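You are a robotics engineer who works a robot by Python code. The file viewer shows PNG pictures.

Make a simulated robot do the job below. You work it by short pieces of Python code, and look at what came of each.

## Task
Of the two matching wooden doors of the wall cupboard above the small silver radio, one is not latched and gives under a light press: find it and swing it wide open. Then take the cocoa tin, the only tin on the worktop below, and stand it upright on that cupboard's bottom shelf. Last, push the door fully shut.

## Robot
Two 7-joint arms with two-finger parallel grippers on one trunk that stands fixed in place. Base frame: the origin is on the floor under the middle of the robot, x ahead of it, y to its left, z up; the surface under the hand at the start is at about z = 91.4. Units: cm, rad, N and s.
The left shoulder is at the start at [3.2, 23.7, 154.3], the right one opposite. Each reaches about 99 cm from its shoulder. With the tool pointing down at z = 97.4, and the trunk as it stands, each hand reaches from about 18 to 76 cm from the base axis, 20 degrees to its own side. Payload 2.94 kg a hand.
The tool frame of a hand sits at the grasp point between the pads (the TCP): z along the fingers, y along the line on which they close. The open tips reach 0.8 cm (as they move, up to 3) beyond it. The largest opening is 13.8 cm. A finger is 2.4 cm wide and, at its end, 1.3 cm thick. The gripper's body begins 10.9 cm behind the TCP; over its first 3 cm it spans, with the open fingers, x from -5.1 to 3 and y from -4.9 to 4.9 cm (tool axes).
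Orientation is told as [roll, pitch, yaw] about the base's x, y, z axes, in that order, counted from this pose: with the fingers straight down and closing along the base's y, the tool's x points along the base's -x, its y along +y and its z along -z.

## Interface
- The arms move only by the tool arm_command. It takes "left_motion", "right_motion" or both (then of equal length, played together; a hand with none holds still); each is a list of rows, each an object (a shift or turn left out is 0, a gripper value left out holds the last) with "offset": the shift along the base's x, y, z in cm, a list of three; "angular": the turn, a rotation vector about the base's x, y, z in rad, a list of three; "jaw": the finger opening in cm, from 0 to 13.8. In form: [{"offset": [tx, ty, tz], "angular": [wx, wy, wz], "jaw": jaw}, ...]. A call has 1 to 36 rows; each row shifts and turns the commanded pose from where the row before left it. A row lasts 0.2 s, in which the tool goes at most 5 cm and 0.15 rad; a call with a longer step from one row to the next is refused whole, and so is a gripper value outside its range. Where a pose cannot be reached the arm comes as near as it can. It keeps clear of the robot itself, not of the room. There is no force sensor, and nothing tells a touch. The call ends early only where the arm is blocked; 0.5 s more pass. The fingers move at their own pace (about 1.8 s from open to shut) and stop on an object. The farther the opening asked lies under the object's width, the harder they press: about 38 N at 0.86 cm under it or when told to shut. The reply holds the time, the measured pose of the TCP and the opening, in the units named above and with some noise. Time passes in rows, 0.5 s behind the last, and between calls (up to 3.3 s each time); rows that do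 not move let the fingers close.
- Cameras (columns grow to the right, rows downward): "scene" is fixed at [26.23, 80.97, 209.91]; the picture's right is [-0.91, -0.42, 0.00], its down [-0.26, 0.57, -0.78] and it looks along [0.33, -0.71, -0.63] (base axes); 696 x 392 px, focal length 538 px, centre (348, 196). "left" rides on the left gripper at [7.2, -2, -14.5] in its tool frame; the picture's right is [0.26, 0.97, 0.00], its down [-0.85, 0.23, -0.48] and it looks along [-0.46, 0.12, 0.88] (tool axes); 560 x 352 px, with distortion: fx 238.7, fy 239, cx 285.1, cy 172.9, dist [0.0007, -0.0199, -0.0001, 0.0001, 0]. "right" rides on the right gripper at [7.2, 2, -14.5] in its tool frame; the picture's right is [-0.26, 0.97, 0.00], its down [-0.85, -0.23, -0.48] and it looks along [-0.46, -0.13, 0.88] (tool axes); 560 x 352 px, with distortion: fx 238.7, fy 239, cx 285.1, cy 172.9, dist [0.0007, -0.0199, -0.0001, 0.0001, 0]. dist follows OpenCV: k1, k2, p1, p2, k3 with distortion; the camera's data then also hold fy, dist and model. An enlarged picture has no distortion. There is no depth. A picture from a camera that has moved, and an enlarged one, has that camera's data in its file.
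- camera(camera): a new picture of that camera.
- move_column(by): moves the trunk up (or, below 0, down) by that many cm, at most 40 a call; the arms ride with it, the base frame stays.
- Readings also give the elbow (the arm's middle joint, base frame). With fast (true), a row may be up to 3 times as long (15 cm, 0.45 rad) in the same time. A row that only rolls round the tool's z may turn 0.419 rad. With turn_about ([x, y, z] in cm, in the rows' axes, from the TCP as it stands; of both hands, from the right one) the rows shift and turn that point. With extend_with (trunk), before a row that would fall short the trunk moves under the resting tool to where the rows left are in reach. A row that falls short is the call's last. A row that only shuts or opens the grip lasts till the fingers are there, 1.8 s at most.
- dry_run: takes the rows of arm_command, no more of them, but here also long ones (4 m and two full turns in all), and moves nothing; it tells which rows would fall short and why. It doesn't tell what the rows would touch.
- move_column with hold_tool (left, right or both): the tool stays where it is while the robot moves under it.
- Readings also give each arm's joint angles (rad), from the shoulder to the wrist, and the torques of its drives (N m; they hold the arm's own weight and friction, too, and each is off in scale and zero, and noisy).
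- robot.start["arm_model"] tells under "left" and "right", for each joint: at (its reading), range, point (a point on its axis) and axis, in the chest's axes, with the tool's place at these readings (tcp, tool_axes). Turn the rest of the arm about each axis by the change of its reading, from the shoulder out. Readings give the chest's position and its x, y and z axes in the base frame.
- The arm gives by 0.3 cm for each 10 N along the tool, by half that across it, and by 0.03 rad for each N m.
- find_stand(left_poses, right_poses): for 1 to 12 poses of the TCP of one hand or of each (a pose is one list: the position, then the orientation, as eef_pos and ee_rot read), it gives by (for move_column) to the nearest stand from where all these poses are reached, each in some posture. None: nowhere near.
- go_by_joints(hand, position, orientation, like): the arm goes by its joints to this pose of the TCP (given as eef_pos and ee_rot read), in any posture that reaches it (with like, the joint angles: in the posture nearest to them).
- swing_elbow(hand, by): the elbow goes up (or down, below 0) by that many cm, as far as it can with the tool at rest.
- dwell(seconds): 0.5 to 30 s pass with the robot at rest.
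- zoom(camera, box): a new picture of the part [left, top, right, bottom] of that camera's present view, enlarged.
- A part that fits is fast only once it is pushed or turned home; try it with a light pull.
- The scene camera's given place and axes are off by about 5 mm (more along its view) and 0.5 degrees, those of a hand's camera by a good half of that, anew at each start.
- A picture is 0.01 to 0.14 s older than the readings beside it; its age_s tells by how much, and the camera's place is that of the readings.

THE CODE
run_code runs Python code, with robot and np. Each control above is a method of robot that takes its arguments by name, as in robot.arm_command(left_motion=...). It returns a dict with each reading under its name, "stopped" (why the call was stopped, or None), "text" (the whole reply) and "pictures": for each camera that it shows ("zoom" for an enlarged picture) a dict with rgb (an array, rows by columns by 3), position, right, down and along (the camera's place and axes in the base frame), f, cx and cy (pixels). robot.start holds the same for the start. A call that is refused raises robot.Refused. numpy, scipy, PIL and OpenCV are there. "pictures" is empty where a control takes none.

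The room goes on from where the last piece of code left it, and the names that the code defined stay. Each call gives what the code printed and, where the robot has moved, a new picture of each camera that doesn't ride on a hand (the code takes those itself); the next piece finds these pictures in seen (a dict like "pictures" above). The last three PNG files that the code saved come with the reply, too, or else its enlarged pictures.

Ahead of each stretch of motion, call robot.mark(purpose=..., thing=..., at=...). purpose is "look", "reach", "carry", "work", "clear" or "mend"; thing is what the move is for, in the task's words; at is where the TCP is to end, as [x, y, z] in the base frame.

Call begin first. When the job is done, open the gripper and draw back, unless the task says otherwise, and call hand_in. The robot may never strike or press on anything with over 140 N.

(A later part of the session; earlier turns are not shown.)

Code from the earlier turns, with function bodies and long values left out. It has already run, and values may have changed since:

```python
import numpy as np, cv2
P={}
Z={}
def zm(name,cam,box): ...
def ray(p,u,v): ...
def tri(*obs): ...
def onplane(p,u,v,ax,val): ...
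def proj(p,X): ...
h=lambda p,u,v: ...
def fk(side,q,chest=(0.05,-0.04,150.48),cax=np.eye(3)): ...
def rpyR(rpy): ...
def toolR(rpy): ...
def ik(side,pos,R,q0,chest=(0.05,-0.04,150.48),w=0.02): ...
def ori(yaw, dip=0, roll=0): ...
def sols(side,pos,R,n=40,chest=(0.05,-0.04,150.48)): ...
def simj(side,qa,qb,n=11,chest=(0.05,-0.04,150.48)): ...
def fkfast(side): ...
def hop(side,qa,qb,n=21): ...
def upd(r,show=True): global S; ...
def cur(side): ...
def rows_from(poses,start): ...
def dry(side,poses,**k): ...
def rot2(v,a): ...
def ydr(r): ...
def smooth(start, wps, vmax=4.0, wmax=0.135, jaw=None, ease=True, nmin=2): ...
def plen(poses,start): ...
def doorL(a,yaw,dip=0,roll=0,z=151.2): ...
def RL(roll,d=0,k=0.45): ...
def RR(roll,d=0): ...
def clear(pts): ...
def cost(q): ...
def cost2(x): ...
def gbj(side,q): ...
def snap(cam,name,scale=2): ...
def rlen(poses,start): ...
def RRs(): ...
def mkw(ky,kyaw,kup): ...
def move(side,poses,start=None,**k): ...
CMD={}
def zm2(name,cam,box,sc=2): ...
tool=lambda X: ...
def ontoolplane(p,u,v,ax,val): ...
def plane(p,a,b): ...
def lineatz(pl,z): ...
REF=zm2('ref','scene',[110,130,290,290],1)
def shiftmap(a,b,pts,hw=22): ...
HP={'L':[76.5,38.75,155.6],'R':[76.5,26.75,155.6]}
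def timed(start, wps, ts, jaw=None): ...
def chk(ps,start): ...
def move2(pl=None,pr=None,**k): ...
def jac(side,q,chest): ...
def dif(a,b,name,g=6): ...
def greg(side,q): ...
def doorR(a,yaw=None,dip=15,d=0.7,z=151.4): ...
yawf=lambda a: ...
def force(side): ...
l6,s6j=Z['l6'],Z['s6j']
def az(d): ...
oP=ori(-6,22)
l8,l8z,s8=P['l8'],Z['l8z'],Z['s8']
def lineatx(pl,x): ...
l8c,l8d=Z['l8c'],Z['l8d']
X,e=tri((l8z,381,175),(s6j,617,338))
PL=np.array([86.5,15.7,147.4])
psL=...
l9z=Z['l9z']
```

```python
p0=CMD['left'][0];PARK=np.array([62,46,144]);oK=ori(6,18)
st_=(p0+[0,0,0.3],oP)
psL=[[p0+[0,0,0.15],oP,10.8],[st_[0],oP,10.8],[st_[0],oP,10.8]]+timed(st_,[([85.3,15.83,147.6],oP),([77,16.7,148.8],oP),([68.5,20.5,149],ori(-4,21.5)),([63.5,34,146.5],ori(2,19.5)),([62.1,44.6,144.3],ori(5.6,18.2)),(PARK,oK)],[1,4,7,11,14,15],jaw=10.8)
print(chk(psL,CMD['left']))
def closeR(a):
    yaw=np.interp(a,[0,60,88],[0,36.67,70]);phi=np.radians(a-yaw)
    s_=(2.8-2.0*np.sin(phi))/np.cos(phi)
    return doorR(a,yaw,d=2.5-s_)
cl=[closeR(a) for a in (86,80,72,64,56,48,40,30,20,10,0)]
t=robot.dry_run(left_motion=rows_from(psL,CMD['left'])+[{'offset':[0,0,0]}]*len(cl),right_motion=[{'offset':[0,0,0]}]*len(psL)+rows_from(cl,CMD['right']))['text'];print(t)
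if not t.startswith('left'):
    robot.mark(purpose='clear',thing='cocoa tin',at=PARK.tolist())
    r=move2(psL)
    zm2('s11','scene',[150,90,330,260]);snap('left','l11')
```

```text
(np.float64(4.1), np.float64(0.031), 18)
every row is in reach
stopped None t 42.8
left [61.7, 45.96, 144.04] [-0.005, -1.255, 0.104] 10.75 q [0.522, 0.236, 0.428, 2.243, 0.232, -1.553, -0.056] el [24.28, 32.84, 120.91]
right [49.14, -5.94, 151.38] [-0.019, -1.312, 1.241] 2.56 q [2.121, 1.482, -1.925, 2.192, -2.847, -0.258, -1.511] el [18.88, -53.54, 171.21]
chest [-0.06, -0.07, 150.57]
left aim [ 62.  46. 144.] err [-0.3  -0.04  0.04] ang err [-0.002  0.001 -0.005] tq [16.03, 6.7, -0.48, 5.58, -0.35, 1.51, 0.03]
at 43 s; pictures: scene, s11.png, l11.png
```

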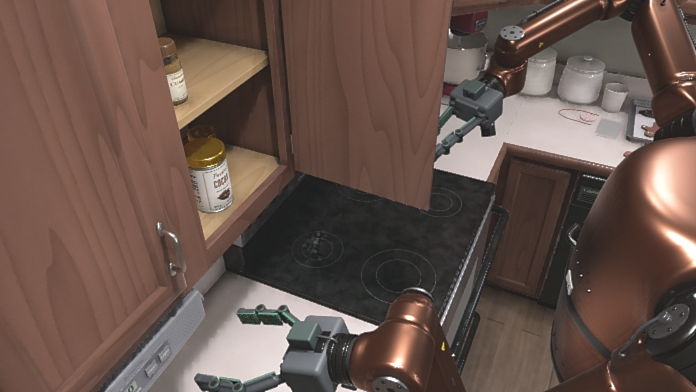

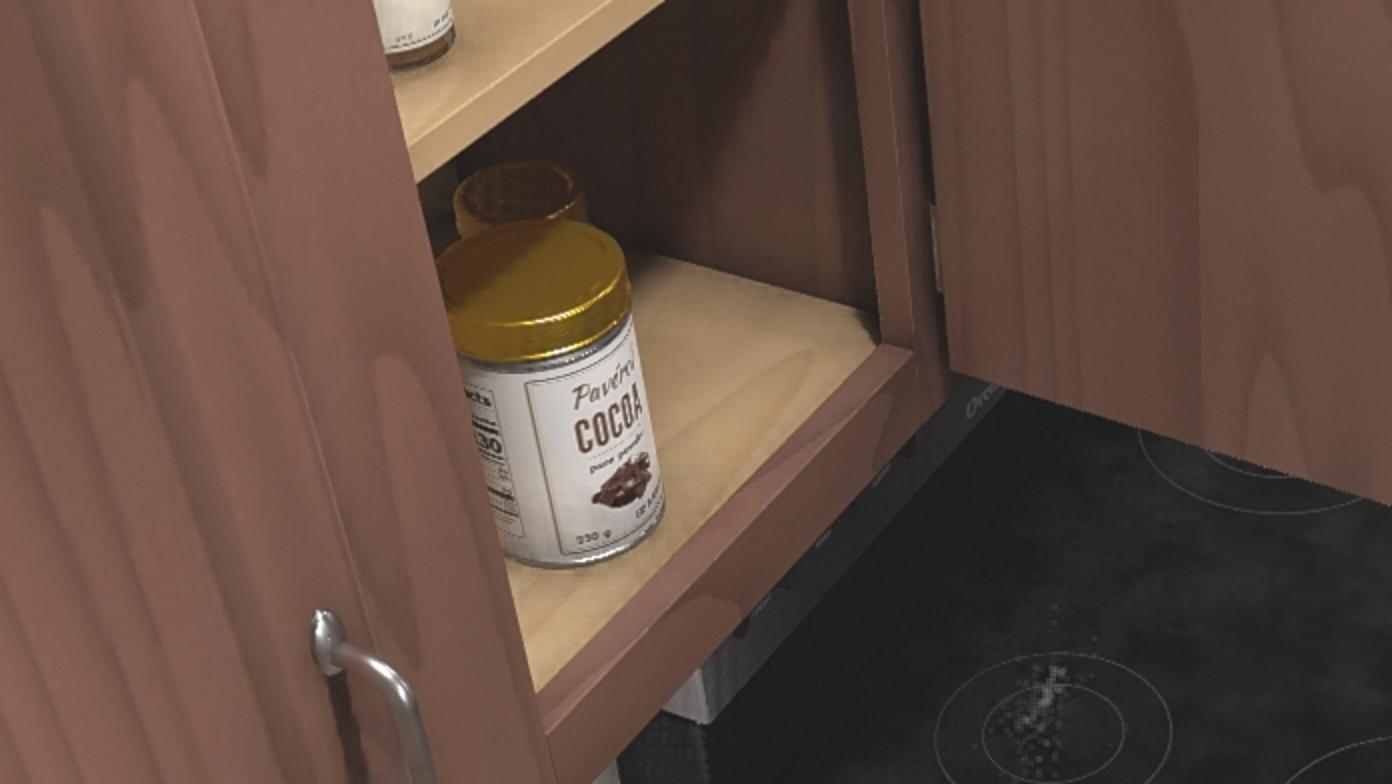

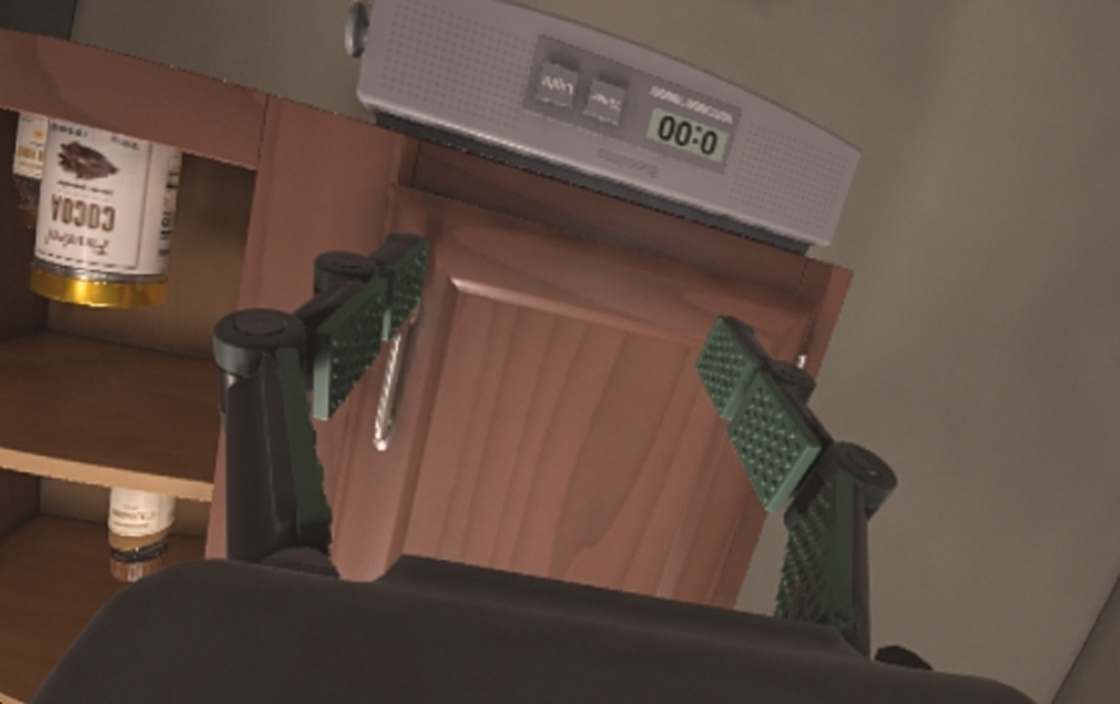

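```python
from scipy.interpolate import PchipInterpolator
yw=PchipInterpolator([0,30,60,88],[0,17.5,37.5,70])
def closeR(a):
    yaw=float(yw(a));phi=np.radians(a-yaw)
    s_=(2.8-2.0*np.sin(phi))/np.cos(phi)
    p_=doorR(a,yaw,d=2.5-s_);p_[0][1]-=0.1*(1-a/88);return p_
angs=[87.5,85.5,82.5,78.5,74,69,64,59,54,49,44,39,34,29,24.3,19.8,15.6,11.8,8.5,5.8,3.6,2.0,0.9,0]
ps=[closeR(a) for a in angs];ps.append([ps[-1][0]+[0.3,0,0],ps[-1][1],None])
print(chk(ps,CMD['right']),ps[0][0],ps[-1][0])
t=robot.dry_run(right_motion=rows_from(ps,CMD['right']))['text'];print(t)
if t.startswith('every'):
    robot.mark(purpose='work',thing='right cupboard door (push shut)',at=ps[-1][0].round(1).tolist())
    r=move2(pr=ps);force('right')
    print(shiftmap(REF,zm2('p12','scene',[110,130,290,290],1),{'R':HP['R']}))
    snap('right','r12')
```

```text
(np.float64(2.58), np.float64(0.098), 25) [ 49.46123776  -5.13665358 151.4       ] [ 74.7  26.9 151.4]
every row is in reach
stopped None t 48.2
left [61.7, 46.01, 144.08] [-0.007, -1.256, 0.106] 10.75 q [0.525, 0.237, 0.428, 2.241, 0.232, -1.555, -0.054] el [24.37, 33.0, 120.99]
right [74.33, 26.95, 151.27] [-0.001, -1.311, 0.002] 2.56 q [2.028, -0.058, -1.494, 0.71, -2.386, 1.157, -1.672] el [34.55, -4.14, 163.27]
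chest [0.02, -0.02, 150.44]
right aim [ 74.7  26.9 151.4] err [-0.37  0.05 -0.13] ang err [-0.    -0.002  0.001] tq [24.88, 15.53, 3.35, -3.98, -1.35, -0.22, -0.04]
right res [ 1.16  3.19 -1.36  0.32 -0.41 -0.09 -0.04] F [ 0.5 -2.   2.1] fk [ 74.3   26.92 151.5 ]
{'R': (0.019, np.float64(-0.23), np.float64(-0.06), 0.97)}
at 48 s; pictures: scene, p12.png, r12.png
```

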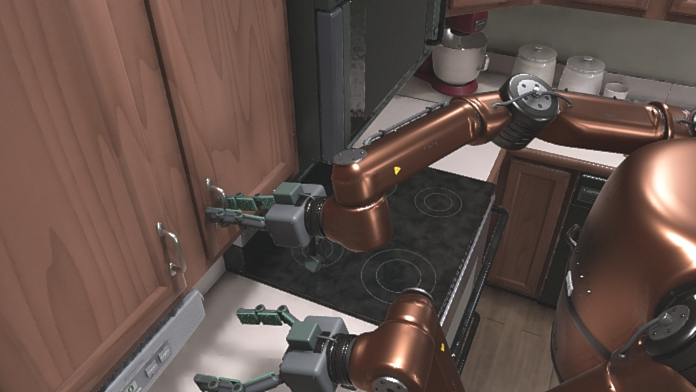

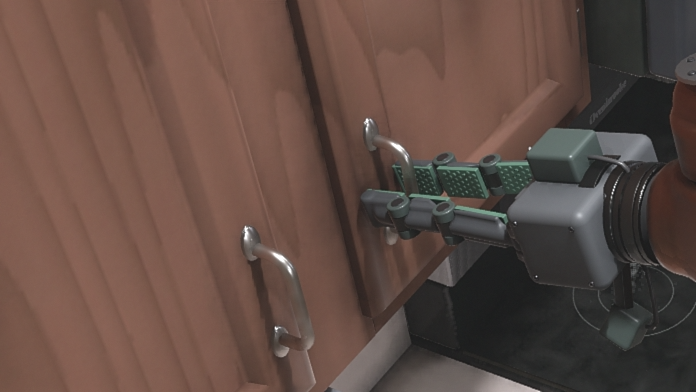

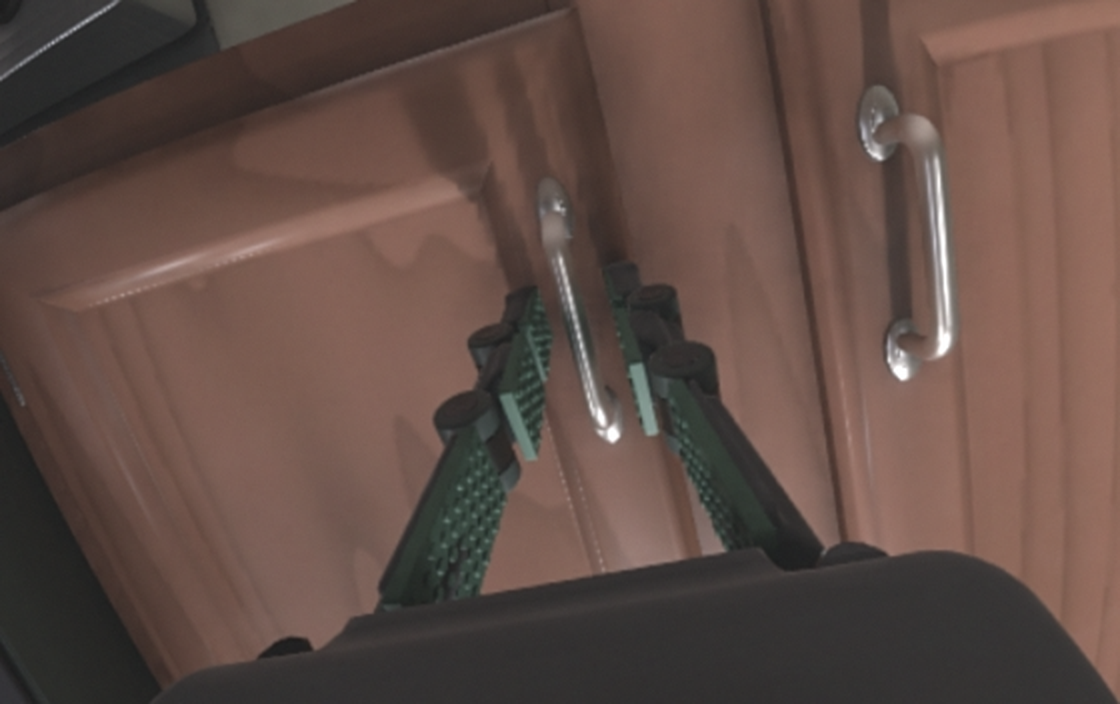

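```python
END=np.array([60,23.5,153.5])
ps=timed(CMD['right'],[([73.9,26.95,151.4],ori(0,15)),([69,26.95,151.7],ori(0,15)),([61,24,153.3],ori(2,16)),(END,ori(2.3,16.2))],[1,4,8,9],jaw=lambda i:2.6 if i<2 else min(10,2.6+(i-1)*1.2))
t=robot.dry_run(right_motion=rows_from(ps,CMD['right']))['text'];print(t)
if t.startswith('every'):
    robot.mark(purpose='clear',thing='right cupboard door',at=END.tolist())
    r=move2(pr=ps)
    print(shiftmap(REF,zm2('p13','scene',[110,130,290,290],1),HP))
    snap('right','r13')
```

```text
every row is in reach
stopped None t 50.4
left [61.66, 46.03, 143.96] [-0.007, -1.256, 0.106] 10.75 q [0.522, 0.236, 0.428, 2.241, 0.232, -1.55, -0.056] el [24.16, 32.62, 120.63]
right [59.87, 23.43, 153.4] [0.001, -1.293, 0.038] 9.95 q [2.159, 0.187, -1.473, 1.398, -2.302, 1.487, -1.4] el [34.32, -10.75, 171.3]
chest [0.0, -0.01, 150.6]
right aim [ 60.   23.5 153.5] err [-0.13 -0.07 -0.1 ] ang err [ 0.    -0.005 -0.001] tq [21.51, 13.14, 6.6, -3.87, -0.81, 0.45, -0.01]
{'L': (-0.0, np.float64(0.01), np.float64(-0.02), 1.0), 'R': (0.015, np.float64(-0.19), np.float64(-0.03), 0.98)}
at 50 s; pictures: scene, p13.png, r13.png
```

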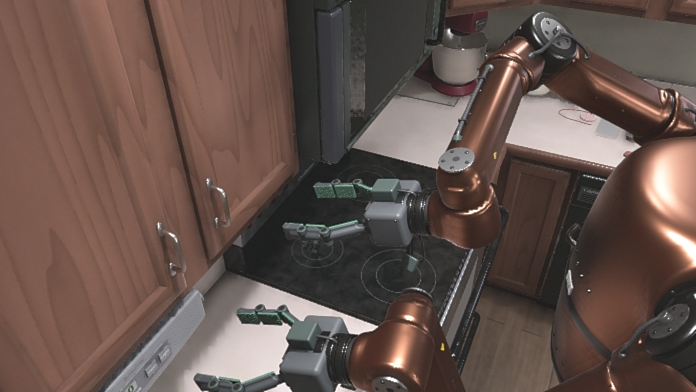

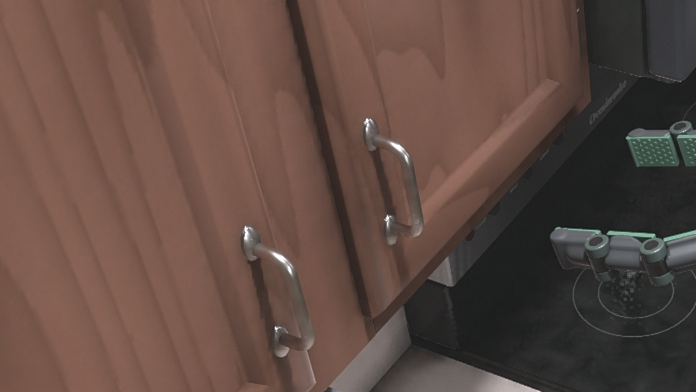

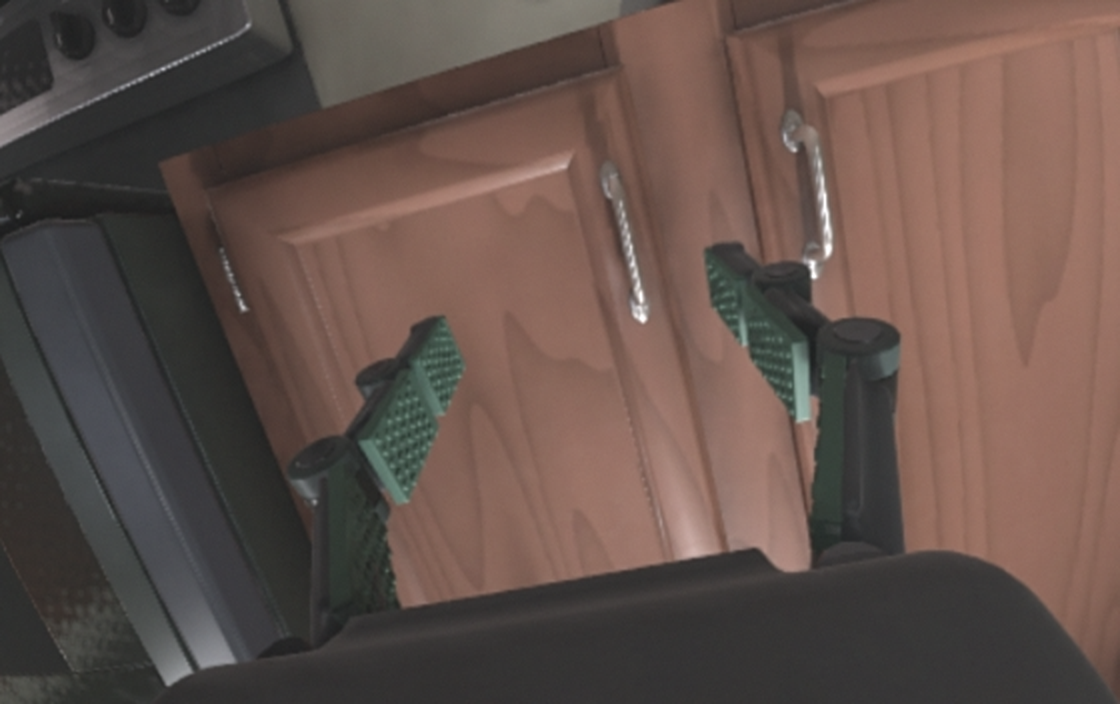

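Request:
hand_in()

```text
Handed in.
```

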